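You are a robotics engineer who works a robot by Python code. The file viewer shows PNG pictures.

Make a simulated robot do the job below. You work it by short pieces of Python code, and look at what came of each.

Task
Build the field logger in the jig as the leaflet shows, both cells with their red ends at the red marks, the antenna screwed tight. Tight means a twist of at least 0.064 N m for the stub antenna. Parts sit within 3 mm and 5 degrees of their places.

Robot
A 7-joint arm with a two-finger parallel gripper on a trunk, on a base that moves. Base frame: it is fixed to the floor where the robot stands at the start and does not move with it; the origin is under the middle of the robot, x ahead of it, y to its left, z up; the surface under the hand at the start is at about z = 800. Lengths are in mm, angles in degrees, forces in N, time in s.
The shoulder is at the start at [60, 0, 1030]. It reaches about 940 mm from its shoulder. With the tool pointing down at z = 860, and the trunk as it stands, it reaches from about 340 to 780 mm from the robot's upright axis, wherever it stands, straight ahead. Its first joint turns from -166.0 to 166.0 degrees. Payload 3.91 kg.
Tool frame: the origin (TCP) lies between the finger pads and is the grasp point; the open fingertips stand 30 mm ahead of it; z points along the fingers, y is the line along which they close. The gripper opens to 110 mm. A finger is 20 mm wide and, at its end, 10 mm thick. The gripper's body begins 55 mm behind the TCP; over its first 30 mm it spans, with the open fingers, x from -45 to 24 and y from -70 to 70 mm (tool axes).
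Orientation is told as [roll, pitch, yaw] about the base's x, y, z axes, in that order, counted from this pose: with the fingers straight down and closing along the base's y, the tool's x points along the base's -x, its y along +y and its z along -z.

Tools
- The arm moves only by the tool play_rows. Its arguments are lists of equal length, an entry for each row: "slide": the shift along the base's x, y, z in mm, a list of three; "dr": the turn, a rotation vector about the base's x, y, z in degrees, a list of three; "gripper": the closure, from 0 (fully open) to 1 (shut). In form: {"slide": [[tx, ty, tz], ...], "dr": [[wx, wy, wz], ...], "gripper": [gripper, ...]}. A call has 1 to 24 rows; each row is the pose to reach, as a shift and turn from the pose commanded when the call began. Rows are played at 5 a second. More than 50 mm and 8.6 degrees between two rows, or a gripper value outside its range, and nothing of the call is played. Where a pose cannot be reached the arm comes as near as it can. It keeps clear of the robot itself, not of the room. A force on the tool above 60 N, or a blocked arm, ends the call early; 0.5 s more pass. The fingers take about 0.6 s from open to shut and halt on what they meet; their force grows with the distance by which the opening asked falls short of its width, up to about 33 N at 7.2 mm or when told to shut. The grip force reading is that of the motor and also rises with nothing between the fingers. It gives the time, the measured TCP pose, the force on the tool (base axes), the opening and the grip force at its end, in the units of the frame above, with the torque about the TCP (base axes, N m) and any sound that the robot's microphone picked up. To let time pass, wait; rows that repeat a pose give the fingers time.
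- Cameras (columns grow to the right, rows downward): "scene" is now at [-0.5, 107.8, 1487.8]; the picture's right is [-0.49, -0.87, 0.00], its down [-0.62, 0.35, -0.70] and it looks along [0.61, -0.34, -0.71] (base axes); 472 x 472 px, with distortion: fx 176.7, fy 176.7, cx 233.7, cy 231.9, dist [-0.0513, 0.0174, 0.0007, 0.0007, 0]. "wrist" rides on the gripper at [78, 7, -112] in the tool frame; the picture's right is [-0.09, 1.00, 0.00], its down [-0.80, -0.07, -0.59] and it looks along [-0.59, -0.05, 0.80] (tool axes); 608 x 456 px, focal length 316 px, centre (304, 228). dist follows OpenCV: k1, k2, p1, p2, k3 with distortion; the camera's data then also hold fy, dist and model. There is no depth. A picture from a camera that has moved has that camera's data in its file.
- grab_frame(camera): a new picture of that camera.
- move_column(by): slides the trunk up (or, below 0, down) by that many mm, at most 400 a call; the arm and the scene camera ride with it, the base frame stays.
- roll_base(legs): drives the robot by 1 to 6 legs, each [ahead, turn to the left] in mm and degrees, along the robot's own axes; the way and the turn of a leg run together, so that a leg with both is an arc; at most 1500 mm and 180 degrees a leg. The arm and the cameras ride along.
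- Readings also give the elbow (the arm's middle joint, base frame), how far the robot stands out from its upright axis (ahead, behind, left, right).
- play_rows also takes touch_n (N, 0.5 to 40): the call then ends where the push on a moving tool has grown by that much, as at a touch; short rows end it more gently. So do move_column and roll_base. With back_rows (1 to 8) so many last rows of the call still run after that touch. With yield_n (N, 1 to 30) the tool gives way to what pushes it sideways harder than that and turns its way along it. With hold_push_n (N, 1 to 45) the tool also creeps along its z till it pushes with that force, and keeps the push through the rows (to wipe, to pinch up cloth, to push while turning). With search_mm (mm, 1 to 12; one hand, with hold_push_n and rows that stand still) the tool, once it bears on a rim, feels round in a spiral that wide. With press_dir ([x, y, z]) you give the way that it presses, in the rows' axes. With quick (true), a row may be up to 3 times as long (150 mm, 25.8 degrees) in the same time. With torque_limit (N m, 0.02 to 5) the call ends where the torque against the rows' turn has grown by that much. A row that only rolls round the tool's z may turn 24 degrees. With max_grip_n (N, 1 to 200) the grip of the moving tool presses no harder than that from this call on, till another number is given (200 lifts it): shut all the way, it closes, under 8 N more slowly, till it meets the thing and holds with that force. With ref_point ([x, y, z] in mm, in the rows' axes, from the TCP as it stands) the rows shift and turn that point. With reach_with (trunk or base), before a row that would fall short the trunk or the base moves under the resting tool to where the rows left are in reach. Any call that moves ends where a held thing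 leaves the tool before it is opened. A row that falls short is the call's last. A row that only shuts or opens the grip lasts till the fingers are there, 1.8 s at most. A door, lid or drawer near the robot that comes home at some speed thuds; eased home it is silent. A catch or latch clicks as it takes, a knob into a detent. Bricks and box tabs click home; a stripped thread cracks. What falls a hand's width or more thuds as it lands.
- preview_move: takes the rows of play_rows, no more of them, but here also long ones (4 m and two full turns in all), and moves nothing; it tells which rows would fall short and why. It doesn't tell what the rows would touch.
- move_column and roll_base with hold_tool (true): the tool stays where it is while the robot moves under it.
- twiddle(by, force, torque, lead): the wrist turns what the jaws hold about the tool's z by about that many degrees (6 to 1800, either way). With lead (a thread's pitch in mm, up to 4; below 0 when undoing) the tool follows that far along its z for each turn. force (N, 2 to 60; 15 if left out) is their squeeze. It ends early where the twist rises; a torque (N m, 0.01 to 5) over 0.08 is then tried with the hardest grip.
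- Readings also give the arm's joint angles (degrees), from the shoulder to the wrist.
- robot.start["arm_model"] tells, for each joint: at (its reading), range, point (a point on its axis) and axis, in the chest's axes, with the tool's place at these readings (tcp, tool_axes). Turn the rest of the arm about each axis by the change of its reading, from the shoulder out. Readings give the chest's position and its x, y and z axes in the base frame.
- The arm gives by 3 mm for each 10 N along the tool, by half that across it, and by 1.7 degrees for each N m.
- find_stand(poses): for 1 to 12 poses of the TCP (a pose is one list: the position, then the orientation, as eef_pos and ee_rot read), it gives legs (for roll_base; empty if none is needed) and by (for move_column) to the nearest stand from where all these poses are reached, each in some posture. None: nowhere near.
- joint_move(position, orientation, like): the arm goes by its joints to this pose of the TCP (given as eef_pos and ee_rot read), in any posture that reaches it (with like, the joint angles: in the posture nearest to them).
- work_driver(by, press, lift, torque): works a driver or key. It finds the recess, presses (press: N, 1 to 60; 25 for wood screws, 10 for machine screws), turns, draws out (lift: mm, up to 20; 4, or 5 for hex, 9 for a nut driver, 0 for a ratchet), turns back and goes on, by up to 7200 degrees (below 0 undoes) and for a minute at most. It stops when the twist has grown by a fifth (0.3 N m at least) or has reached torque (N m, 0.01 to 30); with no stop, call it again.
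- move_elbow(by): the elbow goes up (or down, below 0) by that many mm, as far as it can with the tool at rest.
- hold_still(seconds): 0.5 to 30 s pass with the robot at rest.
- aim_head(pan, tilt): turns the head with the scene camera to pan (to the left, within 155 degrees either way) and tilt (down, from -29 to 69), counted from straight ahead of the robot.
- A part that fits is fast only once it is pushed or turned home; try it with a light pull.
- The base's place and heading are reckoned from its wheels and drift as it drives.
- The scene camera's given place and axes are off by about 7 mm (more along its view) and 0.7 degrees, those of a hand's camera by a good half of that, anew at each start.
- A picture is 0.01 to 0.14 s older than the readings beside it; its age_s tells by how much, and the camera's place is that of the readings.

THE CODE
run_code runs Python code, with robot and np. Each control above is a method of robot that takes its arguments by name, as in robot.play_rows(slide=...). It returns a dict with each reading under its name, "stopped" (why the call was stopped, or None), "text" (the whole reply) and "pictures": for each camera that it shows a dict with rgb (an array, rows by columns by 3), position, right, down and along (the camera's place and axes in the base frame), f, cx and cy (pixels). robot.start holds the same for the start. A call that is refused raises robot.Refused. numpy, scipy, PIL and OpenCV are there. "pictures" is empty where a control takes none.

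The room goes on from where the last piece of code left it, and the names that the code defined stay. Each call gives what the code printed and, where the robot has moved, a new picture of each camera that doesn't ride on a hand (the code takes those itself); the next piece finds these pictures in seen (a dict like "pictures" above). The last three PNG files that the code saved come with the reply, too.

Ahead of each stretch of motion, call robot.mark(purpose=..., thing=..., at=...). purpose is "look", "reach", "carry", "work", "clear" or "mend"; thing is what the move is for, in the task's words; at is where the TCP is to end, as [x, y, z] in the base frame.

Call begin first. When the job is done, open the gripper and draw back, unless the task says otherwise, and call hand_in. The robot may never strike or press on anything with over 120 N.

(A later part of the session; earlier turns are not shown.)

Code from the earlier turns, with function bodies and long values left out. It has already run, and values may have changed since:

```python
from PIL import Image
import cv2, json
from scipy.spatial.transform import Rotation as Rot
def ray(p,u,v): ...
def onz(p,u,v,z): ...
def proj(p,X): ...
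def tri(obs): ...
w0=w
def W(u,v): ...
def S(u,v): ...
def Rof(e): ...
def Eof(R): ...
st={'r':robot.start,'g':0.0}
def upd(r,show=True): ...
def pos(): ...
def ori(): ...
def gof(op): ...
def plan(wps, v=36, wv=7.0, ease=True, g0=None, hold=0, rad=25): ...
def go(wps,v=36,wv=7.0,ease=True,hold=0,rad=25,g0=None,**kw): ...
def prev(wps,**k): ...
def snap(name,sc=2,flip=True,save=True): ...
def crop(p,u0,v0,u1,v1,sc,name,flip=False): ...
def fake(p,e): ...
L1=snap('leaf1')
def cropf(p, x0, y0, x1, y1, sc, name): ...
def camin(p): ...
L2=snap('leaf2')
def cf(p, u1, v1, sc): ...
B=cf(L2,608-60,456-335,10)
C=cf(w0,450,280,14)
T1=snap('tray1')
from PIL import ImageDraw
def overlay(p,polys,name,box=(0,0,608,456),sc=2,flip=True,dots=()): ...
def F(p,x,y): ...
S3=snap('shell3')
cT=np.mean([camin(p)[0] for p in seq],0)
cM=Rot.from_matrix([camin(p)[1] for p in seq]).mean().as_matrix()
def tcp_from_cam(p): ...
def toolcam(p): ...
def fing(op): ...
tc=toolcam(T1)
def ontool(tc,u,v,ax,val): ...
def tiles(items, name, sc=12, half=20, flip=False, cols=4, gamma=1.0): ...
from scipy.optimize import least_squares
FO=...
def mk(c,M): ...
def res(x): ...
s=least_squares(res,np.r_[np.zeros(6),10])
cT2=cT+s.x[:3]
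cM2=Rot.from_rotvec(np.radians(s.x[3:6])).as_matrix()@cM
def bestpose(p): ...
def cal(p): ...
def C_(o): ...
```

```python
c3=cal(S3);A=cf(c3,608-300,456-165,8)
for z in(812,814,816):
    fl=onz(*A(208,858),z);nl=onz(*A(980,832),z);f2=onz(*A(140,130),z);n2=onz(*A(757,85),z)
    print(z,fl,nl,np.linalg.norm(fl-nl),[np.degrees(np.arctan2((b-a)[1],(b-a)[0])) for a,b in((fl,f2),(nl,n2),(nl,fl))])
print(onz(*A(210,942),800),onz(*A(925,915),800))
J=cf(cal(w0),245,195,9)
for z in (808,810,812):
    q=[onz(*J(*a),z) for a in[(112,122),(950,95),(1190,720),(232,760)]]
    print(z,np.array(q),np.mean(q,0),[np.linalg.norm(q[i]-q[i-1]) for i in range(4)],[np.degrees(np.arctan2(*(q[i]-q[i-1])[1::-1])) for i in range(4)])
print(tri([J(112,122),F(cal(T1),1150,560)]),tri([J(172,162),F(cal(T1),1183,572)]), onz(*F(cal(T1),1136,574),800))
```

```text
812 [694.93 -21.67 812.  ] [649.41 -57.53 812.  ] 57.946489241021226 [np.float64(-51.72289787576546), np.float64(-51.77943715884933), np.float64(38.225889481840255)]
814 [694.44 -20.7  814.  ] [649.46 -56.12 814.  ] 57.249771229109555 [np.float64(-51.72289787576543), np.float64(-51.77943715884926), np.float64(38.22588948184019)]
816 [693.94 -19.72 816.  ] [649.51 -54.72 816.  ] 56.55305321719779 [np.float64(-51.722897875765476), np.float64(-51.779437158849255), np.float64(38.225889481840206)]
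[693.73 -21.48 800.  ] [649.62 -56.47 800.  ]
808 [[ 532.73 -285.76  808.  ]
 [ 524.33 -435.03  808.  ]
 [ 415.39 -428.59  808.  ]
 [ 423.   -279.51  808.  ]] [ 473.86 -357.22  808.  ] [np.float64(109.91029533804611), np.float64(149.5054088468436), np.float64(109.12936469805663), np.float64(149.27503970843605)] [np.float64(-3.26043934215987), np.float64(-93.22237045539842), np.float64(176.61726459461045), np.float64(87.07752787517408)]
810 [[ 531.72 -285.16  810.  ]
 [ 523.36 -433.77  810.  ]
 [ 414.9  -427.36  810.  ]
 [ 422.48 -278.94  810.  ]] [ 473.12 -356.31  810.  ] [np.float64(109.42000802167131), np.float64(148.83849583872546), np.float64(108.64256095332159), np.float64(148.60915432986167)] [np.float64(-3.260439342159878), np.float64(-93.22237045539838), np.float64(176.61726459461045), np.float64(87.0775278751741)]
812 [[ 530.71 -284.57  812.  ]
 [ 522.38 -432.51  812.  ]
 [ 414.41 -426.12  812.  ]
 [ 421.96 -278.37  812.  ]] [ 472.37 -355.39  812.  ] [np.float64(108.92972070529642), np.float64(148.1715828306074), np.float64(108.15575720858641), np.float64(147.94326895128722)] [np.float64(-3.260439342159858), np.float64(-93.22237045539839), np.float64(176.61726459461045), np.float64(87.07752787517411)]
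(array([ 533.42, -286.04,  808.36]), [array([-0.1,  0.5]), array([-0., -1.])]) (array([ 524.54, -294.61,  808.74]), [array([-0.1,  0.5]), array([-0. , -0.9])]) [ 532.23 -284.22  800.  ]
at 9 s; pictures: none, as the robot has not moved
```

```python
def tip2tcp(tip,e): return np.array(tip,float)-Rof(e)[:,2]*30
eS=[0,-8,-51.7]; gS=tip2tcp([691.5,-63,807.5],eS)
robot.mark(purpose='reach',thing='orange bottom shell (it slid to a new place)',at=gS.tolist())
go([(gS+[0,2,22],eS,gof(78))],v=20,wv=4,touch_n=8)
S4=snap('shell4')
def rect(c,hd,L,Wd,z):
    a=np.radians(hd);u=np.array([np.cos(a),np.sin(a)]);v=np.array([-u[1],u[0]])
    return np.array([[*(np.array(c[:2])+u*i*L/2+v*j*Wd/2),z] for i,j in[(-1,-1),(-1,1),(1,1),(1,-1),(-1,-1)]])
sc_=np.array([672,-38.4])+49.5*np.array([.62,-.785])
overlay(cal(S4),[rect(sc_,-51.7,99,57.3,814)],'a',box=(180,40,440,290),sc=5)
```

```text
eef_pos: [689.1, -57.3, 859.5] | ee_rot: [0.1, -8.1, -51.6] | contact_force: [0.5, -0.1, 0.0] | wrist_torque: [0.02, 0.02, 0.0] | opening: 78.8 | grasp_force: 0.1 | joint angles: [-8.4, 50.8, -19.3, 78.8, 12.2, 47.1, 40.3] | joints allow a turn about the tool's z of: [160.0, -250.0] | STOP: None
at 12 s; pictures: scene, shell4.png, a.png
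```

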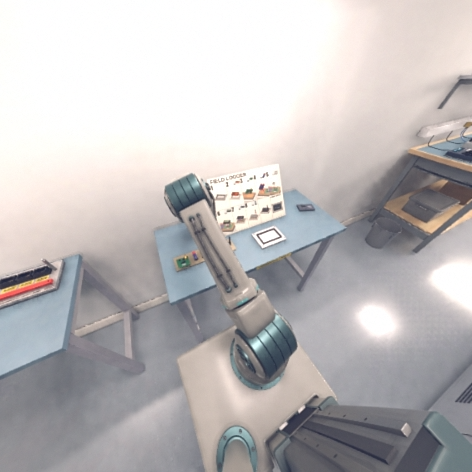

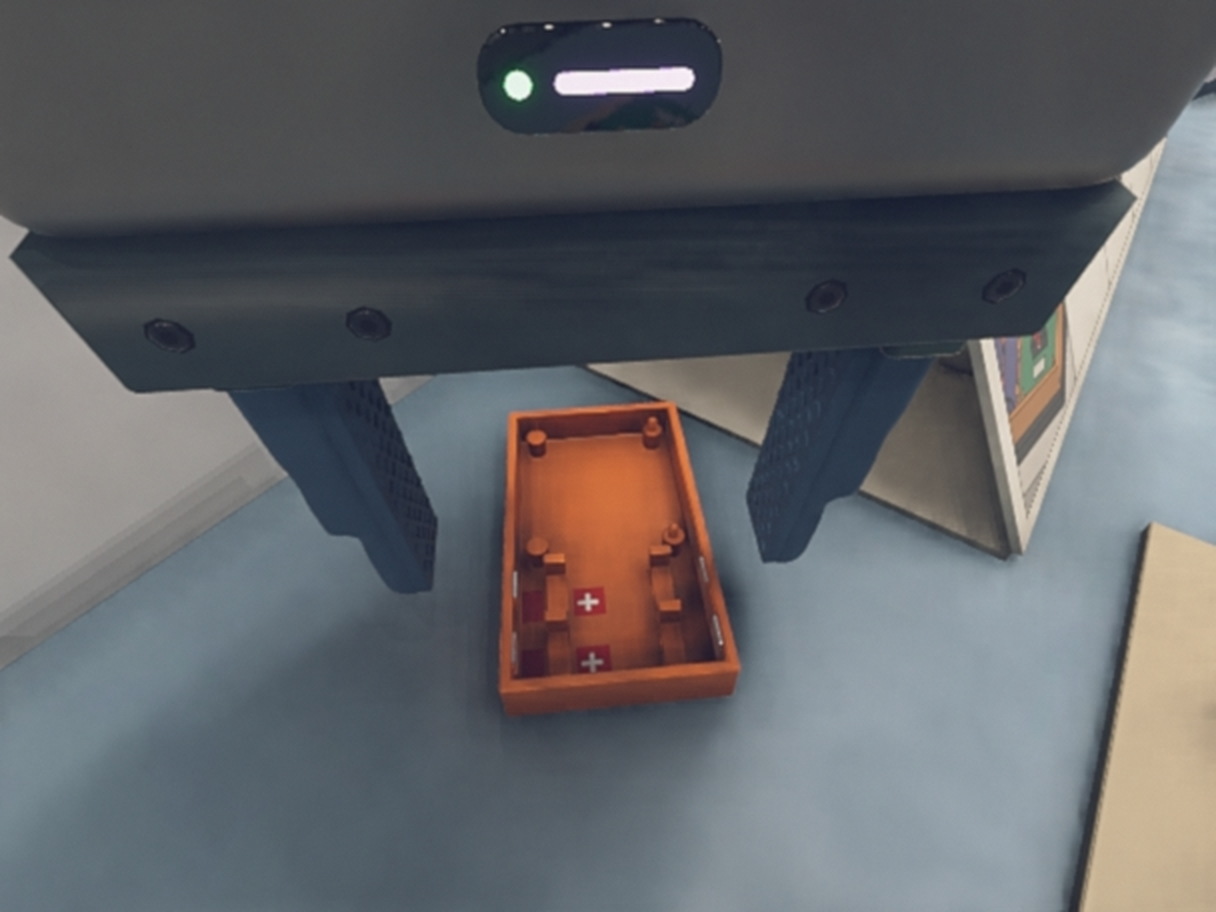

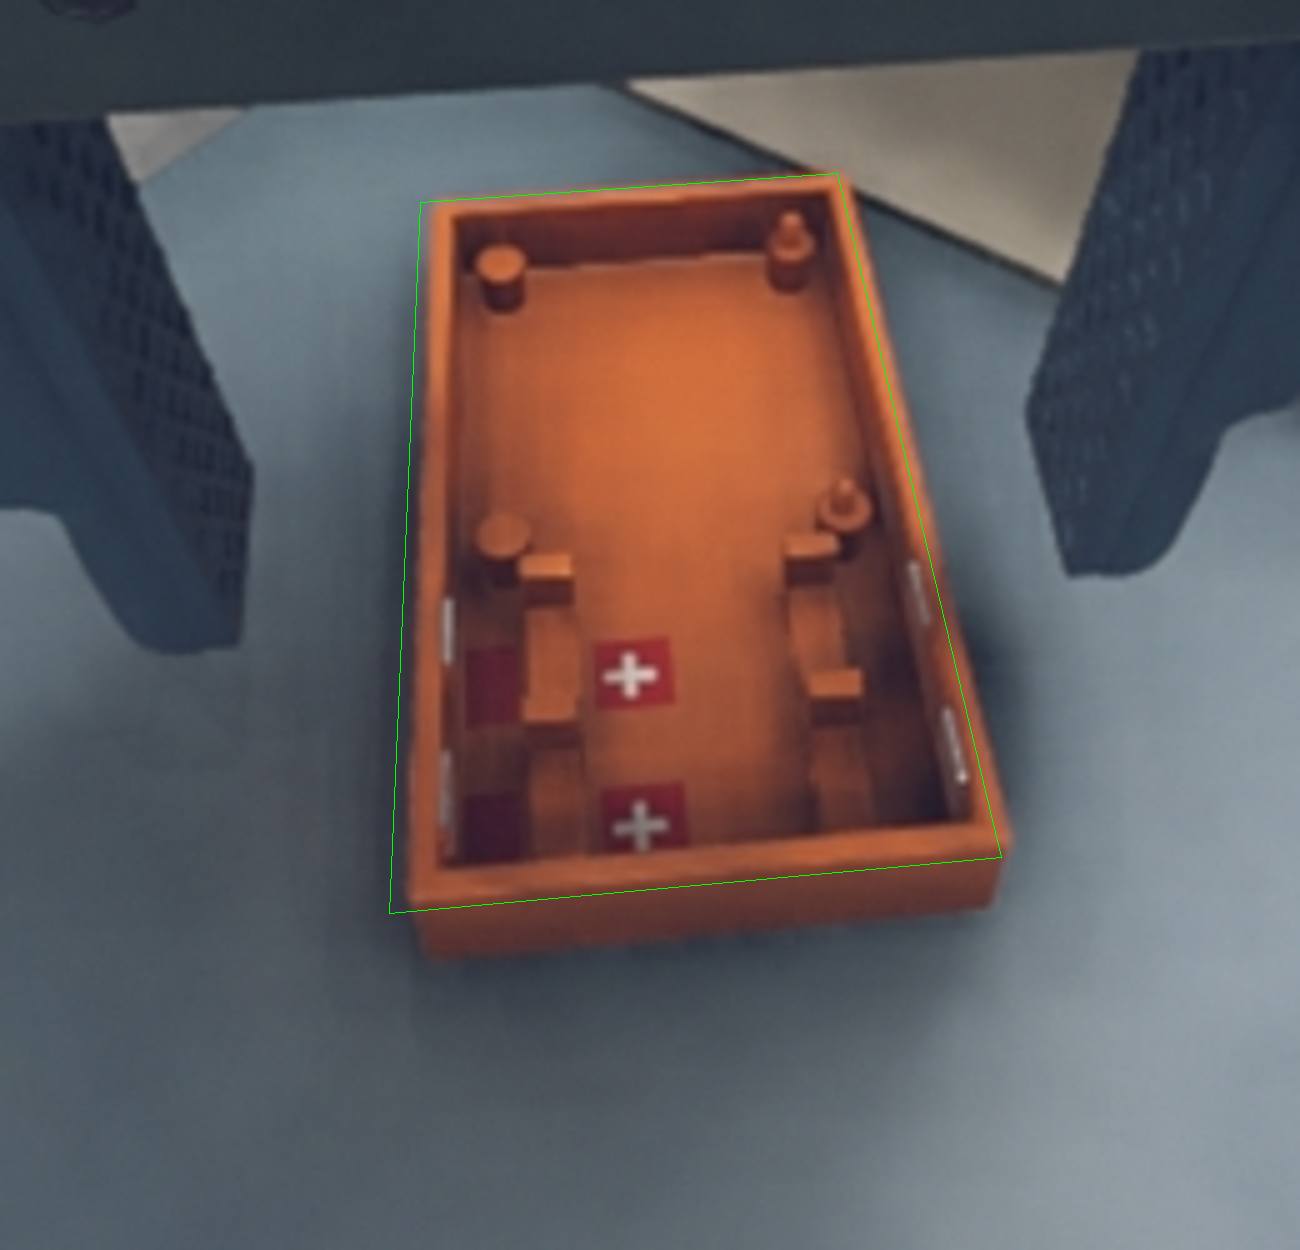

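```python
c4=cal(S4);A=cf(c4,440,290,5)
q=np.array([onz(*A(*a),814) for a in[(408,905),(1013,852),(848,172),(433,200)]]);print(q,q.mean(0),[np.linalg.norm(q[i]-q[i-1]) for i in range(4)],[np.degrees(np.arctan2(*(q[i]-q[i-1])[1::-1])) for i in range(4)])
ctr=q.mean(0); tip=np.r_[ctr[:2]-17*np.array([.62,-.785]),807.5]
gS=tip2tcp(tip,eS);print(gS)
go([(gS,eS,gof(70))],v=10,touch_n=6)
def grip(op=None,n=None,rows=1):
    g=1.0 if op is None else gof(op); kw={} if n is None else dict(max_grip_n=n)
    r=robot.play_rows(slide=[[0,0,0]]*rows,dr=[[0,0,0]]*rows,gripper=[g]*rows,**kw); st['g']=g; return upd(r)
if st['r']['stopped'] is None:
    grip(n=20)
    S5=snap('shell5')
```

```text
[[ 693.59  -22.21  814.  ]
 [ 648.84  -57.22  814.  ]
 [ 709.75 -134.85  814.  ]
 [ 754.71  -99.72  814.  ]] [701.72 -78.5  814.  ] [np.float64(98.7101144256768), np.float64(56.82243392869502), np.float64(98.67444203948035), np.float64(57.05843249244602)] [np.float64(128.25375000841737), np.float64(-141.96447914901182), np.float64(-51.88319902344488), np.float64(38.0003193498867)]
[688.59 -61.88 837.21]
eef_pos: [689.3, -63.2, 838.3] | ee_rot: [0.1, -8.1, -51.6] | contact_force: [-0.6, -0.3, 0.5] | wrist_torque: [0.03, -0.03, 0.01] | opening: 69.6 | grasp_force: 0.0 | joint angles: [-7.7, 52.8, -18.8, 79.0, 12.6, 44.9, 39.8] | joints allow a turn about the tool's z of: [160.0, -250.0] | STOP: None
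eef_pos: [689.4, -63.1, 838.1] | ee_rot: [0.1, -8.1, -51.6] | contact_force: [-0.4, -0.2, 0.5] | mean force: [-0.07, -0.25, -0.43] | wrist_torque: [0.04, 0.0, 0.01] | opening: 57.2 | grasp_force: 17.0 | joint angles: [-7.7, 52.8, -18.8, 78.9, 12.6, 44.9, 39.8] | joints allow a turn about the tool's z of: [160.0, -250.0] | STOP: None
at 14 s; pictures: scene, shell5.png
```

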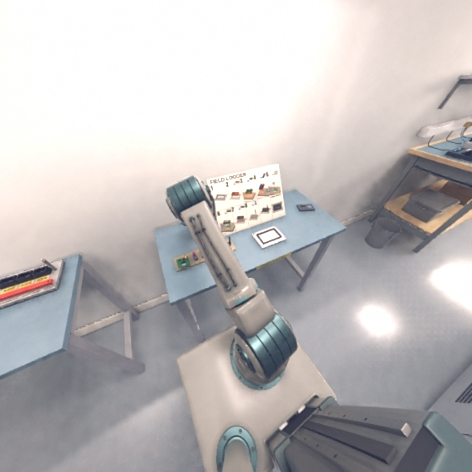

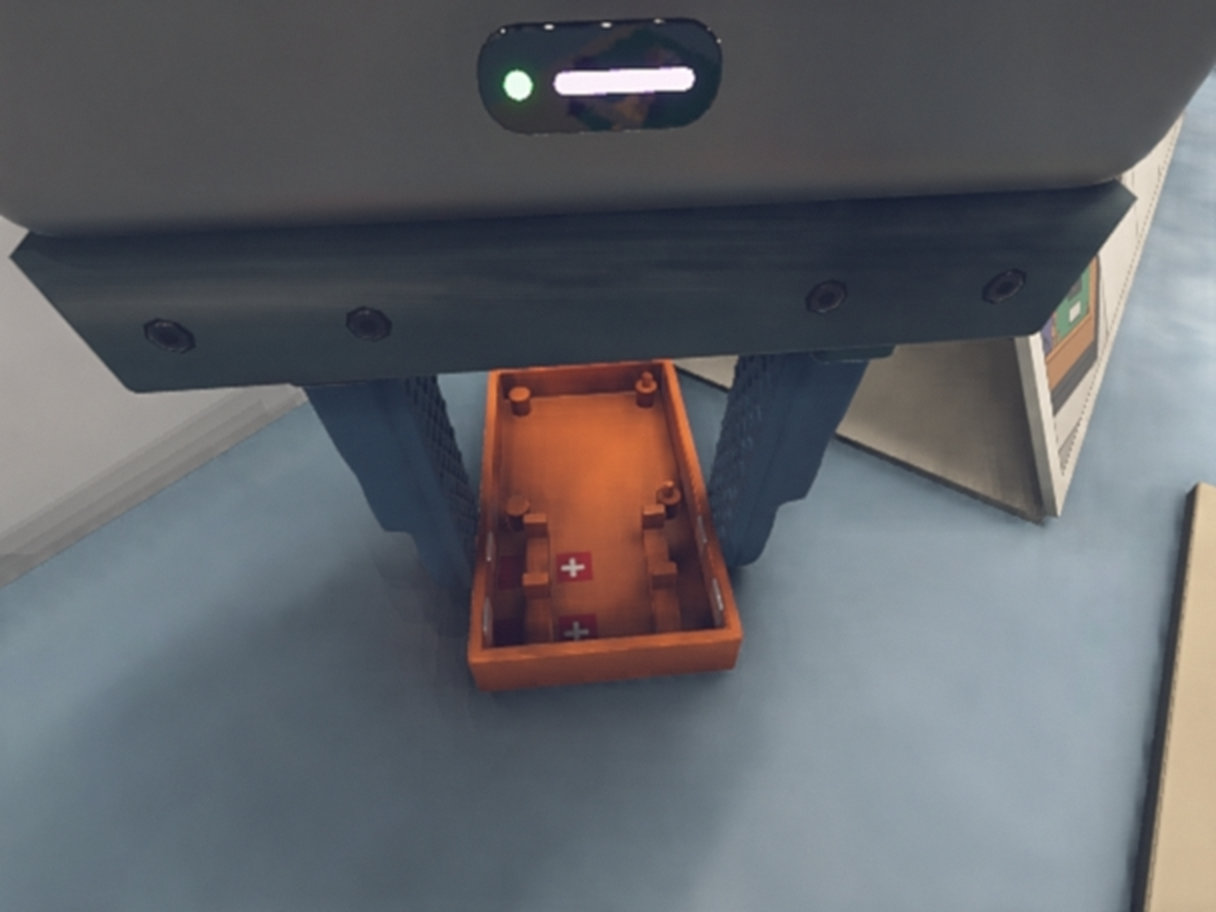

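```python
eJ=[0,-8,-93.2]; pJ=tip2tcp([475,-340,816.5],eJ)
robot.mark(purpose='carry',thing='orange bottom shell into the jig',at=pJ.tolist())
wps=[([682,-54,880],eS),([560,-50,935],[0,-8,-62]),([485,-200,935],[0,-8,-82]),(pJ+[0,0,38],eJ)]
prev(wps)
go(wps,rad=30)
J1=snap('jig1')
```

```text
16 every row is in reach
eef_pos: [474.5, -335.3, 882.6] | ee_rot: [-0.1, -7.8, -93.4] | contact_force: [0.7, 0.4, -0.4] | wrist_torque: [0.01, 0.01, -0.01] | opening: 57.2 | grasp_force: 16.8 | joint angles: [13.7, 39.5, -30.9, 101.6, 19.4, 40.4, 41.1] | joints allow a turn about the tool's z of: [160.0, -270.0] | STOP: None
at 18 s; pictures: scene, jig1.png
```

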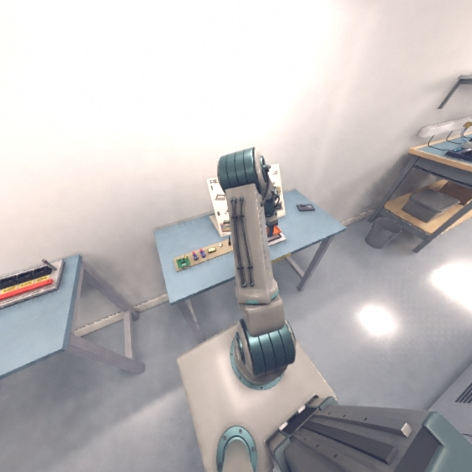

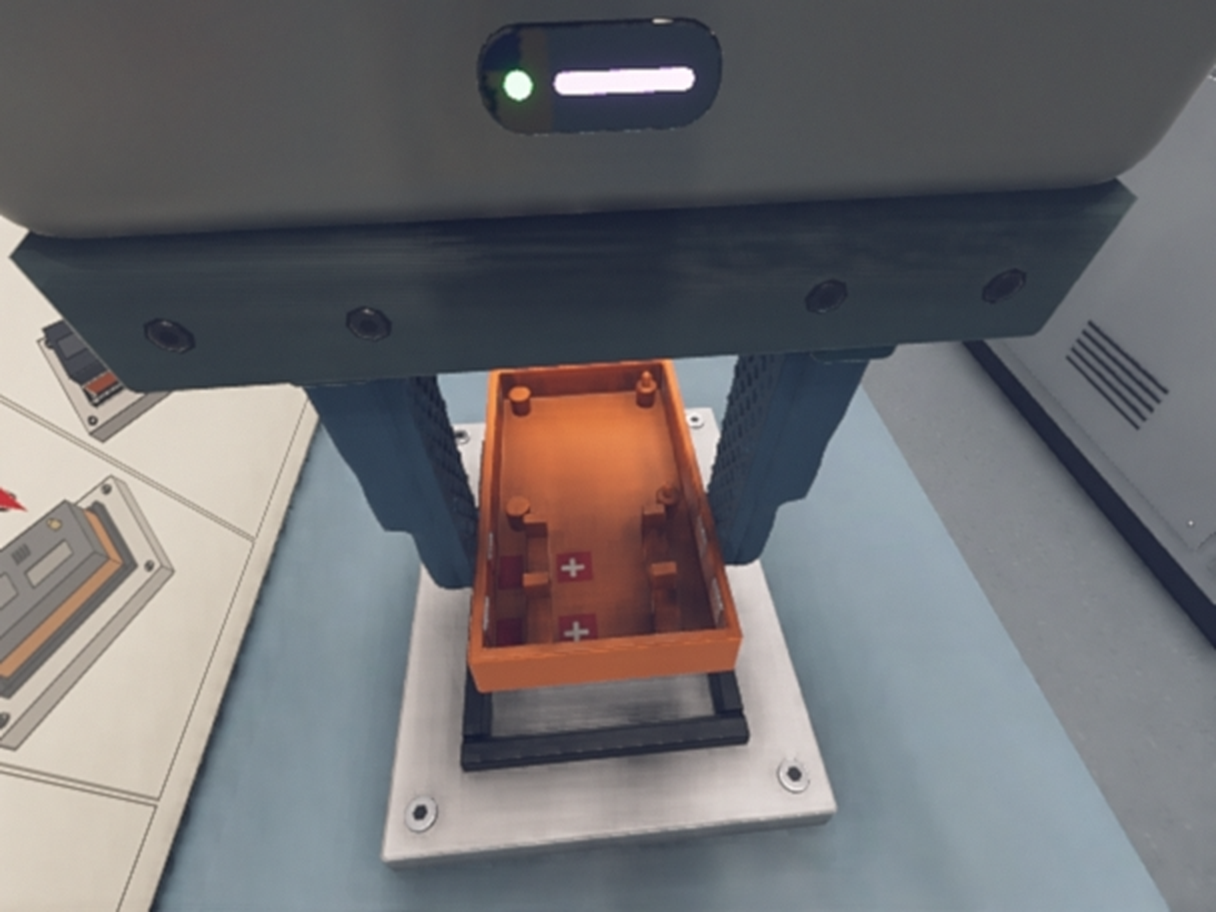

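```python
def cropg(p,u0,v0,u1,v1,sc,name,gamma=1.0):
    a=(255*(p['rgb'][v0:v1,u0:u1]/255.)**gamma).astype('uint8')
    Image.fromarray(a).resize(((u1-u0)*sc,(v1-v0)*sc),Image.BICUBIC).rotate(180).save(name+'.png')
cropg(J1,180,15,425,150,6,'a',.65)
cropg(J1,235,190,395,290,9,'b',.8)
```

```text
at 18 s; pictures: a.png, b.png
```

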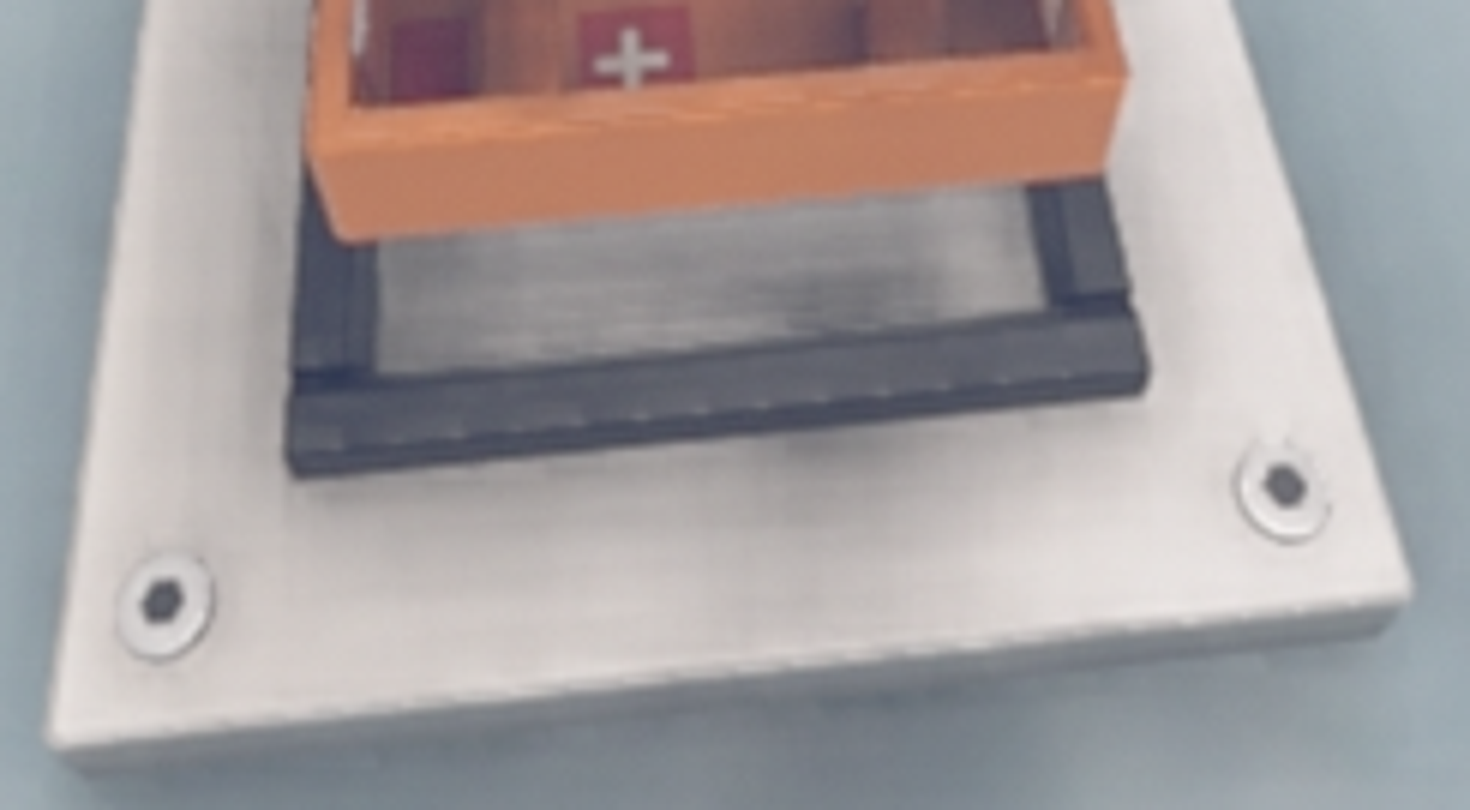

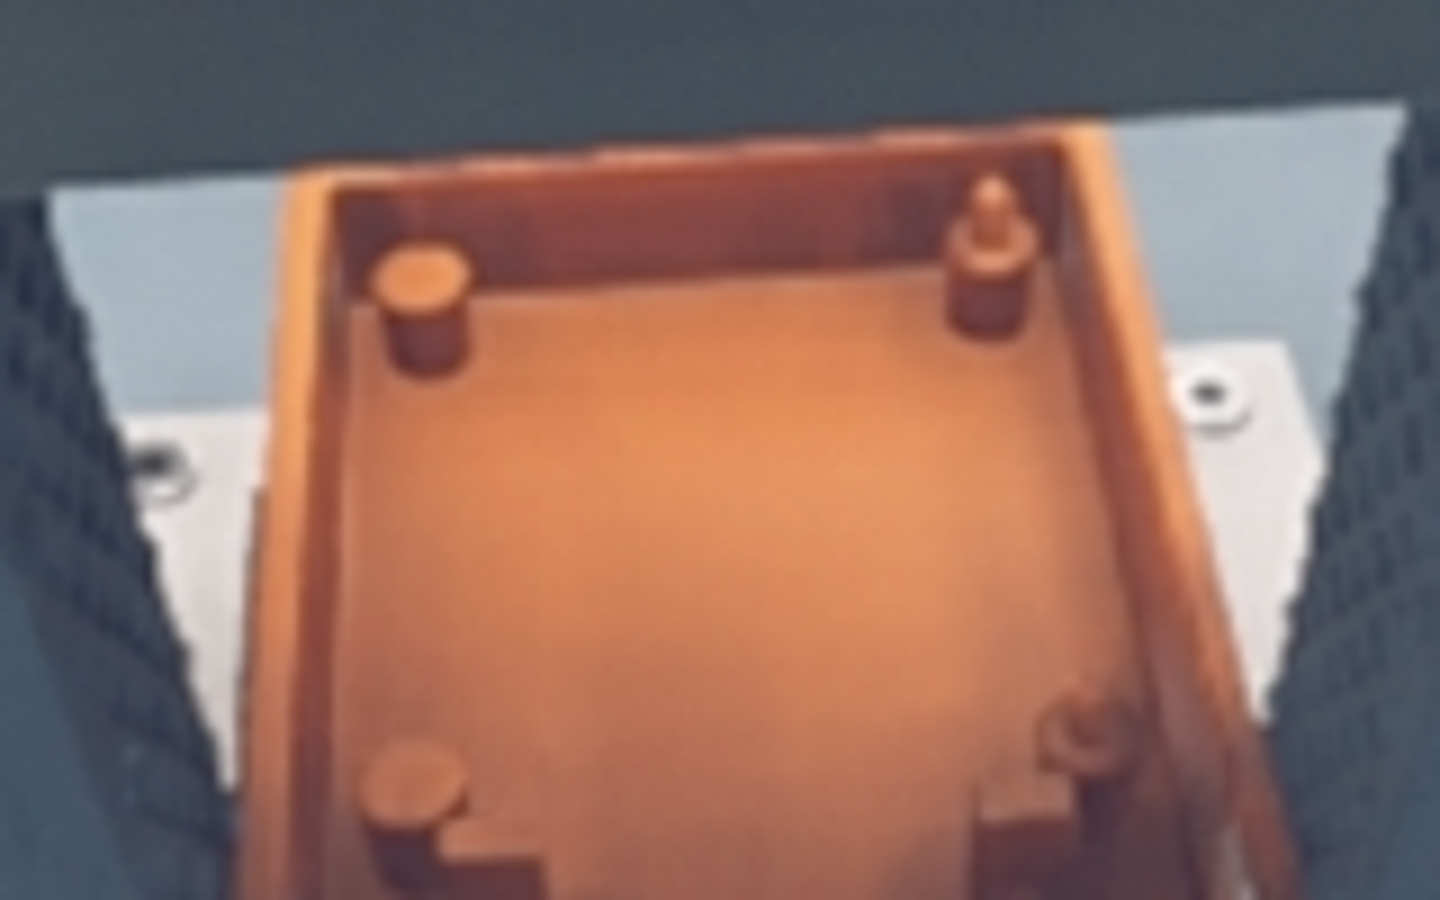

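```python
cj=cal(J1);A=cf(cj,425,150,6);Bq=cf(cj,395,290,9);J=cf(cal(w0),245,195,9)
for n,o in dict(sFL=[A(162,601),J(172,162),F(cal(T1),1183,572)],sNL=[A(1284,485),J(279,692)],sFR=[Bq(155,463),J(917,138)],sNR=[Bq(1208,393),J(1117,665)],cFL=[A(44,750),J(112,122)],cNL=[A(1415,594),J(232,760)],cNR=[Bq(1282,340),J(1190,720)]).items(): print(n,tri(o))
for z in (808,810):
    sq=np.array([onz(*a,z+1) for a in (A(162,601),A(1284,485),Bq(1208,393),Bq(155,463))]);print(z,sq,sq.mean(0),[np.linalg.norm(sq[i]-sq[i-1]) for i in range(4)],[np.degrees(np.arctan2(*(sq[i]-sq[i-1])[1::-1])) for i in range(4)])
    print('plate',onz(*A(44,750),z),onz(*A(1415,594),z),'foot',onz(*A(78,775),800),onz(*A(1385,635),800))
    print('frame outer foot',onz(*A(296,480),z),onz(*A(1143,393),z),'top',onz(*A(286,455),z+5),onz(*A(1150,368),z+5))
    print('inner foot',onz(*A(378,300),z),onz(*A(1037,250),z),'inner near top',onz(*A(380,377),z+5),onz(*A(1045,313),z+5))
zs=814+(cj['tcp'][2]-838.1)
for z in (zs-2,zs):
    q=np.array([onz(*a,z) for a in(A(305,160),A(1132,75),Bq(1108,115),Bq(290,172))]);print(z,q,q.mean(0),[np.linalg.norm(q[i]-q[i-1]) for i in range(4)],[np.degrees(np.arctan2(*(q[i]-q[i-1])[1::-1])) for i in range(4)])
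    print('bottom',onz(*A(340,243),z-14),onz(*A(1107,172),z-14))
print(cj['tcp'])
```

```text
sFL (array([ 525.57, -297.23,  806.61]), [array([-0.9, -4.5]), array([-1.3,  0.6]), array([ 0.3, -0.2])])
sNL (array([ 432.41, -291.28,  808.36]), [array([-0.9, -4.3]), array([-1.4,  0.2])])
sFR (array([ 514.46, -422.15,  816.39]), [array([-2. , -1.5]), array([-0.4,  1.1])])
sNR (array([ 425.06, -421.19,  811.07]), [array([-1.6, -2. ]), array([-1.,  1.])])
cFL (array([ 537.51, -290.39,  798.12]), [array([ 0.9, -4. ]), array([-1.1, -0. ])])
cNL (array([ 423.72, -282.43,  804.89]), [array([-0.9, -4.6]), array([-1.5,  0.1])])
cNR (array([ 416.18, -429.66,  808.93]), [array([-1.2, -1.6]), array([-0.8,  0.8])])
808 [[ 525.57 -298.61  809.  ]
 [ 432.33 -293.11  809.  ]
 [ 424.96 -425.85  809.  ]
 [ 517.36 -432.05  809.  ]] [ 475.05 -362.41  809.  ] [np.float64(133.6936725894321), np.float64(93.39782618888727), np.float64(132.95114478489873), np.float64(92.6083995777848)] [np.float64(86.48005124488593), np.float64(176.620765586384), np.float64(-93.17924354619922), np.float64(-3.838884611358876)]
plate [ 534.37 -289.62  808.  ] [ 424.42 -283.77  808.  ] foot [ 533.77 -289.39  800.  ] [ 425.36 -282.91  800.  ]
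frame outer foot [ 514.98 -306.66  808.  ] [ 441.53 -302.48  808.  ] top [ 514.94 -307.04  813.  ] [ 441.57 -302.78  813.  ]
inner foot [ 507.69 -321.08  808.  ] [ 447.34 -316.31  808.  ] inner near top [ 507.   -312.22  813.  ] [ 449.2  -308.72  813.  ]
810 [[ 525.09 -298.01  811.  ]
 [ 432.94 -292.57  811.  ]
 [ 425.65 -423.76  811.  ]
 [ 516.97 -429.89  811.  ]] [ 475.16 -361.06  811.  ] [np.float64(132.13002344173435), np.float64(92.30546760161471), np.float64(131.39618006441594), np.float64(91.52527393492697)] [np.float64(86.48005124488594), np.float64(176.620765586384), np.float64(-93.1792435461992), np.float64(-3.838884611358855)]
plate [ 533.79 -289.12  810.  ] [ 425.12 -283.34  810.  ] foot [ 533.77 -289.39  800.  ] [ 425.36 -282.91  800.  ]
frame outer foot [ 514.62 -305.96  810.  ] [ 442.03 -301.84  810.  ] top [ 514.57 -306.32  815.  ] [ 442.08 -302.11  815.  ]
inner foot [ 507.42 -320.21  810.  ] [ 447.77 -315.5   810.  ] inner near top [ 506.73 -311.44  815.  ] [ 449.63 -307.98  815.  ]
857.1218055618705 [[ 505.82 -310.36  857.12]
 [ 448.07 -307.66  857.12]
 [ 441.63 -404.95  857.12]
 [ 499.15 -408.06  857.12]] [ 473.67 -357.76  857.12] [np.float64(97.93102463261594), np.float64(57.81940980312152), np.float64(97.50696815966108), np.float64(57.60483909031036)] [np.float64(86.09078515431621), np.float64(177.3210802001846), np.float64(-93.78755778212687), np.float64(-3.096404701352705)]
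bottom [ 505.66 -310.62  843.12] [ 448.14 -307.15  843.12]
859.1218055618705 [[ 505.48 -309.33  859.12]
 [ 448.66 -306.67  859.12]
 [ 442.33 -402.38  859.12]
 [ 498.91 -405.44  859.12]] [ 473.84 -355.95  859.12] [np.float64(96.33709948950984), np.float64(56.87834121540397), np.float64(95.91994495878296), np.float64(56.667262855046054)] [np.float64(86.09078515431621), np.float64(177.32108020018455), np.float64(-93.78755778212688), np.float64(-3.096404701352736)]
bottom [ 505.35 -309.69  845.12] [ 448.68 -306.27  845.12]
[ 475.41 -335.85  883.22]
at 18 s; pictures: none, as the robot has not moved
```

```python
from scipy.ndimage import map_coordinates, gaussian_filter
def gray(p): return p['rgb'].astype(float)@[.3,.5,.2]
def patch(p,X,a,b,half,step,g=None):
    k=np.arange(-half,half+1)*step;U,V=np.meshgrid(k,k)
    uv=proj(p,X+U.reshape(-1,1)*a+V.reshape(-1,1)*b)
    return map_coordinates(gray(p) if g is None else g,[uv[:,1],uv[:,0]],order=1,mode='nearest').reshape(U.shape).astype('float32'),uv
# mask of the hand per picture
def handmask(p,op):
    m=np.zeros((456,608),'uint8');tc=mk(cT2,cM2)
    cv2.fillPoly(m,[np.array([[0,284],[608,252],[608,456],[0,456]])],1)
    for s in(1,-1):
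        P=np.array([[x,s*(op/2+y),z] for x in(-12,13) for y,z in((-1,31),(12,31),(20,10),(24,-56),(-1,-56))])
        cv2.fillConvexPoly(m,cv2.convexHull(proj(tc,P).astype('int32')),1)
    return cv2.dilate(m,np.ones((5,5),'uint8'))
w0['op']=110
VW=dict(w0=w0,L1=L1,L2=L2,T1=T1,S3=S3,S4=S4,S5=S5,J1=J1)
cV={k:cal(p) for k,p in VW.items()};MK={k:handmask(p,p['op']) for k,p in VW.items()}
P0=tri([F(cV['L1'],181,880),F(cV['L2'],417,903),F(cV['T1'],774,537)])[0];P1=tri([F(cV['L1'],1024,879),(cV['w0'],83.3,211.8)])[0]
P2=tri([F(cV['L1'],529,367),F(cV['L2'],731,397)])[0];print(P0,P1,P2)
la=(P1-P0)/np.linalg.norm(P1-P0);lb=P2-P0;lb-=la*(lb@la);lb/=np.linalg.norm(lb);ln=np.cross(la,lb);print(la,lb)
g=gray(L1).astype('uint8');m=np.zeros_like(g);cv2.fillPoly(m,[proj(cV['L1'],[P0+5*la+5*lb,P0+415*la+5*lb,P0+415*la+280*lb,P0+5*la+280*lb]).astype('int32')],1)
fe=cv2.goodFeaturesToTrack(g,150,.03,9,mask=m*(1-MK['L1']))[:,0]
TR=[]
for u,v in fe:
    d=ray(cV['L1'],u,v);o=cV['L1']['position'];X=o+d*((P0-o)@ln)/(d@ln)
    t,uv=patch(cV['L1'],X,la,lb,14,.7)
    if uv.min()<0 or uv[:,0].max()>607 or MK['L1'][uv[:,1].astype(int),uv[:,0].astype(int)].any(): continue
    ob={'L1':(u,v)}
    for k in('w0','L2','T1','J1','S4','S5'):
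        q=cV[k]
        if (X-q['position'])@q['along']<30 or abs((X-q['position'])@ln)/np.linalg.norm(X-q['position'])<.3: continue
        _,uv=patch(q,X,la,lb,14,.7)
        if uv.min()<0 or uv[:,0].max()>607 or uv[:,1].max()>455 or MK[k][uv[:,1].astype(int),uv[:,0].astype(int)].any(): continue
        s_,_=patch(q,X,la,lb,28,.7);R=cv2.matchTemplate(s_,t,cv2.TM_CCOEFF_NORMED);i,j=np.unravel_index(R.argmax(),R.shape)
        if R.max()<.85 or min(i,j)<1 or max(i,j)>27: continue
        H=np.array([[R[i,j-1]+R[i,j+1]-2*R[i,j],(R[i+1,j+1]+R[i-1,j-1]-R[i+1,j-1]-R[i-1,j+1])/4],[0,R[i-1,j]+R[i+1,j]-2*R[i,j]]]);H[1,0]=H[0,1]
        ev=np.linalg.eigvalsh(-H)
        if ev[0]<.12*ev[1]: continue
        dj,di=-np.linalg.solve(H,[(R[i,j+1]-R[i,j-1])/2,(R[i+1,j]-R[i-1,j])/2])
        ob[k]=tuple(proj(q,X+(j+dj-14)*.7*la+(i+di-14)*.7*lb)[0])
    if len(ob)>=3: TR.append(ob)
from collections import Counter
print(len(TR),Counter(k for t in TR for k in t))
```

```text
[ 596.41 -138.4   802.25] [ 572.12 -557.26  800.87] [ 716.21 -316.19 1035.25]
[-0.06 -1.   -0.  ] [ 0.49 -0.03  0.87]
35 Counter({'L1': 35, 'L2': 35, 'w0': 32, 'J1': 2, 'T1': 1})
at 18 s; pictures: none, as the robot has not moved
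```

```python
def show(Xs,keys,name,half=10,sc=12,gamma=.8,cols=6):
    it=[];lab=[]
    for n,X in Xs.items():
        for k in keys:
            q=cal(VW[k]);uv=proj(q,X)[0]
            if (np.array(X)-q['position'])@q['along']>0 and 2<uv[0]<605 and 2<uv[1]<453 and not handmask(VW[k],VW[k]['op'])[int(uv[1]),int(uv[0])]: it.append((q,*uv));lab.append((n,k,uv.round(1).tolist()))
    tiles(it,name,sc=sc,half=half,cols=cols,gamma=gamma)
    for i,l in enumerate(lab): print(i//cols,i%cols,l)
show(dict(trayFR=[565,-172.4,802],leafBL=[596,-138.3,802.5],trayNR=[485,-168,802],trayFL=[582,131,802]),list(VW),'a')
```

```text
0 0 ('trayFR', 'w0', [304.9, 191.0])
0 1 ('trayFR', 'T1', [169.6, 166.9])
0 2 ('trayFR', 'S3', [11.7, 233.4])
0 3 ('trayFR', 'S4', [30.6, 191.1])
0 4 ('trayFR', 'S5', [5.5, 208.6])
0 5 ('leafBL', 'w0', [326.5, 205.4])
1 0 ('leafBL', 'L1', [517.7, 14.8])
1 1 ('leafBL', 'L2', [398.9, 4.6])
1 2 ('leafBL', 'T1', [220.4, 186.4])
1 3 ('leafBL', 'S3', [68.8, 223.1])
1 4 ('leafBL', 'S4', [96.0, 175.1])
1 5 ('leafBL', 'S5', [77.3, 191.5])
2 0 ('trayNR', 'w0', [303.1, 144.2])
2 1 ('trayNR', 'T1', [116.0, 69.9])
2 2 ('trayFL', 'T1', [539.9, 74.1])
at 18 s; pictures: a.png
```

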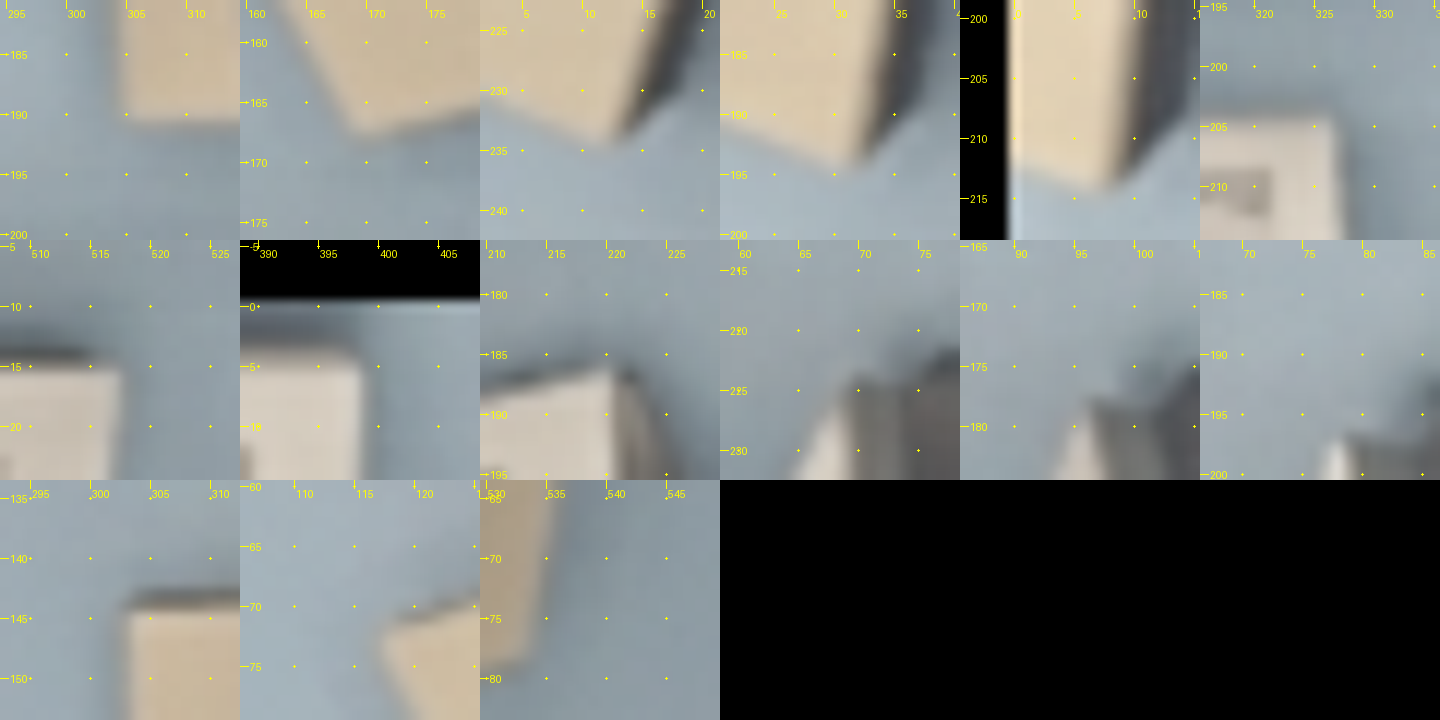

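```python
def uv_(o): return (o[1],o[2])
A3=cf(S3,608-300,456-165,8);A4=cf(S4,440,290,5)
HP=dict(trayFR=dict(w0=(304.6,190.8),T1=(168.8,168.0),S3=(12.2,234.7),S4=(31.6,195.0),S5=(7.9,214.5)),
 leafBL=dict(w0=(327.0,204.3),L1=(517.6,15.2),L2=(398.7,4.2),T1=(220.8,186.2),S3=(68.5,224.0),S4=(96.0,177.3),S5=(77.9,196.5)),
 trayNR=dict(w0=(303.0,144.3),T1=(117.0,72.0)),
 sFL=dict(J1=uv_(A(162,601)),w0=uv_(J(172,162)),T1=uv_(F(T1,1183,572))),sNL=dict(J1=uv_(A(1284,485)),w0=uv_(J(279,692))),
 sFR=dict(J1=uv_(Bq(155,463)),w0=uv_(J(917,138))),sNR=dict(J1=uv_(Bq(1208,393)),w0=uv_(J(1117,665))),
 cNL=dict(J1=uv_(A(1415,594)),w0=uv_(J(232,760))),cNR=dict(J1=uv_(Bq(1282,340)),w0=uv_(J(1190,720))),cFL=dict(J1=uv_(A(44,750)),w0=uv_(J(112,122))),
 p1=dict(L2=uv_(B(273,573)),w0=uv_(C(377,604)),T1=uv_(F(T1,378,485))),p2=dict(L2=uv_(B(438,495)),w0=uv_(C(497,527)),T1=uv_(F(T1,404,461))),
 q1=dict(S3=uv_(A3(470,795)),S4=uv_(A4(641,825))),q2=dict(S3=uv_(A3(440,611)),S4=uv_(A4(630,675))),qFL=dict(S3=uv_(A3(208,858)),S4=uv_(A4(408,905))),qpost=dict(S3=uv_(A3(270,422)),S4=uv_(A4(503,535))))
def BA(HP,TR,verbose=True,fitf=False):
    keys=sorted({k for t in list(HP.values())+TR for k in t});bp={k:bestpose(VW[k]) for k in keys}
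    tracks=list(HP.values())+TR;sig=[.5]*len(HP)+[.35]*len(TR)
    X0=np.array([tri([(cal(VW[k]),*uv) for k,uv in t.items()])[0] for t in tracks])
    nk=len(keys)
    idx={k:[i for i,t in enumerate(tracks) if k in t] for k in keys};obs={k:np.array([tracks[i][k] for i in idx[k]]) for k in keys};sg={k:np.array([sig[i] for i in idx[k]])[:,None] for k in keys}
    def un(x):
        c=cT+x[:3];M=Rot.from_rotvec(np.radians(x[3:6])).as_matrix()@cM;cams={}
        for i,k in enumerate(keys):
            d=x[8+6*i:14+6*i];R=Rot.from_rotvec(np.radians(d[3:])).as_matrix()@bp[k][1];t=bp[k][0]+d[:3];cams[k]=mk(t+R@c,R@M);cams[k].update(tcp=t,R=R,rgb=VW[k]['rgb'],f=315.7+x[7])
        return c,M,cams,x[8+6*nk:].reshape(-1,3)
    def res(x):
        c,M,cams,X=un(x);tc=mk(c,M);tc['f']+=x[7]
        r=[np.ravel((proj(tc,np.array([a for a,b in FO])*[x[6]/10,1,1])-[b for a,b in FO])/.3),x[:3]/3,x[3:6]/.35,[(x[6]-10)/.5,x[7]/(2 if fitf else .01)],(x[8:8+6*nk].reshape(-1,6)/[.5,.5,.5,.1,.1,.1]).ravel()]
        for k in keys: r.append(((proj(cams[k],X[idx[k]])-obs[k])/sg[k]).ravel())
        return np.concatenate(r)
    s=least_squares(res,np.r_[np.zeros(6),10,0,np.zeros(6*nk),X0.ravel()],loss='soft_l1',f_scale=2)
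    c,M,cams,X=un(s.x)
    if verbose:
        sd=np.sqrt(np.diag(np.linalg.inv(s.jac.T@s.jac)))
        print('mount',c,s.x[3:8],'sd',sd[:8],'cost',s.cost,len(s.fun),'finger',np.abs(s.fun[:16]).max()*.3)
        for i,k in enumerate(keys): print(k,s.x[8+6*i:14+6*i],'rms',np.sqrt(np.mean((proj(cams[k],X[idx[k]])-obs[k])**2)).round(2))
        for n,x in zip(HP,X): print(n,x)
    return c,M,cams,dict(zip(HP,X))
c_,M_,CAMS,PT=BA(HP,TR)
_=BA(HP,TR,fitf=True)
```

```text
mount [  75.85    4.42 -107.85] [ 0.11 -0.08  0.27  9.28 -0.  ] sd [0.32 0.31 0.21 0.1  0.12 0.06 0.06 0.01] cost 19.98500157485552 368 finger 0.6446633926001084
J1 [ 0.08  1.09 -0.11  0.02 -0.01  0.01] rms 0.06
L1 [-0.25  0.04  0.09  0.    0.04  0.06] rms 0.05
L2 [-0.15 -0.16 -0.3  -0.01  0.03 -0.04] rms 0.08
S3 [ 0.46 -0.23  0.21 -0.04 -0.01  0.08] rms 0.22
S4 [ 0.12 -0.13 -0.04  0.    0.01  0.02] rms 0.16
S5 [-0.4   0.46 -0.34  0.03 -0.01 -0.05] rms 0.18
T1 [ 0.01 -0.58  0.21 -0.08 -0.    0.01] rms 0.17
w0 [ 0.14 -0.18  0.26 -0.04 -0.06  0.01] rms 0.11
trayFR [ 565.61 -174.94  803.19]
leafBL [ 596.17 -140.    803.34]
trayNR [ 486.46 -170.13  802.12]
sFL [ 525.12 -297.09  810.44]
sNL [ 433.12 -291.27  811.41]
sFR [ 516.26 -426.44  813.29]
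sNR [ 425.34 -422.55  811.38]
cNL [ 424.53 -282.53  808.13]
cNR [ 416.29 -430.85  809.27]
cFL [ 533.61 -288.    810.39]
p1 [683.05  31.59 800.45]
p2 [694.56  17.61 800.3 ]
q1 [684.81 -46.74 798.18]
q2 [696.09 -61.12 798.26]
qFL [696.19 -23.93 808.22]
qpost [716.87 -65.28 804.95]
mount [  75.65    4.39 -107.47] [ 0.11 -0.1   0.27  9.28 -0.87] sd [0.39 0.31 0.49 0.09 0.12 0.06 0.06 1.  ] cost 19.61429927697587 368 finger 0.6476664596125659
J1 [ 0.01  1.02 -0.1   0.02 -0.01  0.  ] rms 0.07
L1 [-0.2  -0.03  0.15 -0.    0.03  0.05] rms 0.06
L2 [-0.12 -0.19 -0.21 -0.01  0.02 -0.05] rms 0.08
S3 [ 0.48 -0.21  0.18 -0.04 -0.02  0.08] rms 0.22
S4 [ 0.11 -0.11 -0.04  0.    0.01  0.01] rms 0.16
S5 [-0.44  0.47 -0.34  0.02 -0.01 -0.06] rms 0.18
T1 [-0.   -0.48  0.2  -0.08 -0.    0.02] rms 0.18
w0 [ 0.18 -0.17  0.14 -0.04 -0.04  0.01] rms 0.11
trayFR [ 565.55 -174.89  803.23]
leafBL [ 596.14 -139.93  803.39]
trayNR [ 486.39 -170.1   802.  ]
sFL [ 525.07 -297.21  810.36]
sNL [ 432.97 -291.43  811.1 ]
sFR [ 516.3  -426.97  812.94]
sNR [ 425.15 -422.87  811.21]
cNL [ 424.37 -282.68  807.82]
cNR [ 416.09 -431.16  809.12]
cFL [ 533.64 -288.19  810.04]
p1 [682.97  31.87 800.63]
p2 [694.49  17.89 800.49]
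q1 [684.83 -46.77 798.07]
q2 [696.1  -61.13 798.19]
qFL [696.24 -23.97 808.06]
qpost [716.9  -65.3  804.89]
at 18 s; pictures: none, as the robot has not moved
```

```python
cT2,cM2=c_,M_
cj=CAMS['J1'];A=cf(cj,425,150,6);Bq=cf(cj,395,290,9)
def quad(q): 
    q=np.array(q);return q.mean(0),np.array([np.linalg.norm(q[i]-q[i-1]) for i in range(4)]),np.array([(np.degrees(np.arctan2(*(q[i]-q[i-1])[1::-1]))+45)%90-45 for i in range(4)])
for z in (809,810):
    print(z,quad([onz(*a,z+1.5) for a in (A(162,601),A(1284,485),Bq(1208,393),Bq(155,463))]))
    print('plate',onz(*A(44,750),z),onz(*A(1415,594),z),onz(*Bq(1282,340),z))
    print('frame outer foot',onz(*A(296,480),z),onz(*A(1143,393),z),'top',onz(*A(286,455),z+5),onz(*A(1150,368),z+5))
    print('inner foot',onz(*A(378,300),z),onz(*A(1037,250),z),'inner near top',onz(*A(380,377),z+5),onz(*A(1045,313),z+5))
for z in (856,857,858):
    q=[onz(*a,z) for a in(A(305,160),A(1132,75),Bq(1108,115),Bq(290,172))];print(z,q[0],q[1],quad(q))
    print('bottom',onz(*A(340,243),z-14),onz(*A(1107,172),z-14))
print(cj['tcp'],Eof(cj['R']),pos())
c4=CAMS['S4'];A_=cf(c4,440,290,5)
for z in (812,813,814): print(z,quad([onz(*A_(*a),z) for a in[(408,905),(1013,852),(848,172),(433,200)]]))
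```

```text
809 (array([ 474.95, -360.43,  810.5 ]), array([132.63,  92.5 , 132.24,  91.92]), array([-3.62, -3.44, -3.37, -3.68]))
plate [ 534.   -288.36  809.  ] [ 424.82 -282.4   809.  ] [ 416.15 -430.99  809.  ]
frame outer foot [ 514.76 -305.25  809.  ] [ 441.79 -301.04  809.  ] top [ 514.73 -305.6   814.  ] [ 441.86 -301.31  814.  ]
inner foot [ 507.5  -319.57  809.  ] [ 447.53 -314.8   809.  ] inner near top [ 506.85 -310.74  814.  ] [ 449.44 -307.23  814.  ]
810 (array([ 475.01, -359.75,  811.5 ]), array([131.84,  91.95, 131.46,  91.38]), array([-3.62, -3.44, -3.37, -3.68]))
plate [ 533.72 -288.1   810.  ] [ 425.17 -282.18  810.  ] [ 416.56 -429.9   810.  ]
frame outer foot [ 514.59 -304.9   810.  ] [ 442.05 -300.71  810.  ] top [ 514.56 -305.24  815.  ] [ 442.13 -300.97  815.  ]
inner foot [ 507.37 -319.14  810.  ] [ 447.76 -314.4   810.  ] inner near top [ 506.72 -310.35  815.  ] [ 449.66 -306.86  815.  ]
856 [ 506.21 -309.71  856.  ] [ 447.97 -306.98  856.  ] (array([ 473.64, -357.67,  856.  ]), array([98.99, 58.3 , 98.8 , 58.23]), array([-4.02, -2.68, -3.98, -2.87]))
bottom [ 505.96 -309.97  842.  ] [ 448.01 -306.45  842.  ]
857 [ 506.05 -309.19  857.  ] [ 448.28 -306.49  857.  ] (array([ 473.74, -356.77,  857.  ]), array([98.19, 57.83, 98.  , 57.76]), array([-4.02, -2.68, -3.98, -2.87]))
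bottom [ 505.81 -309.5   843.  ] [ 448.29 -306.01  843.  ]
858 [ 505.88 -308.67  858.  ] [ 448.58 -305.99  858.  ] (array([ 473.84, -355.86,  858.  ]), array([97.39, 57.36, 97.2 , 57.28]), array([-4.02, -2.68, -3.98, -2.87]))
bottom [ 505.66 -309.03  844.  ] [ 448.56 -305.57  844.  ]
[ 475.48 -334.76  883.11] [ -0.12  -7.79 -93.48] [ 474.5 -335.3  882.6]
812 (array([702.76, -80.12, 812.  ]), array([100.35,  57.62, 100.51,  57.99]), array([38.14, 38.03, 37.93, 38.19]))
813 (array([702.3 , -79.46, 813.  ]), array([99.65, 57.22, 99.82, 57.59]), array([38.14, 38.03, 37.93, 38.19]))
814 (array([701.84, -78.79, 814.  ]), array([98.96, 56.82, 99.12, 57.19]), array([38.14, 38.03, 37.93, 38.19]))
at 18 s; pictures: none, as the robot has not moved
```

```python
def rel(steps,e=None,g=None,**kw):
    p=pos();return go([(p+np.array(s,float),e,g) for s in steps],**kw)
rel([[1.1,-2.6,-15],[1.1,-2.6,-36]],v=5,rad=3,touch_n=5)
J2=snap('jig2')
```

```text
eef_pos: [475.3, -336.2, 849.6] | ee_rot: [-0.1, -7.8, -93.4] | contact_force: [-0.9, -1.2, 1.0] | wrist_torque: [0.0, 0.0, -0.01] | opening: 57.2 | grasp_force: 17.0 | joint angles: [15.3, 42.8, -28.9, 101.7, 21.2, 36.8, 40.0] | joints allow a turn about the tool's z of: [160.0, -270.0] | stopped in row 10: the force on the tool changed by as much as was asked; the commanded pose now lies on the row's line, as far along as the tool got | STOP: stopped in row 10: the force on the tool changed by as much as was asked; the commanded pose now lies on the row's line, as far along as the tool got
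at 21 s; pictures: scene, jig2.png
```

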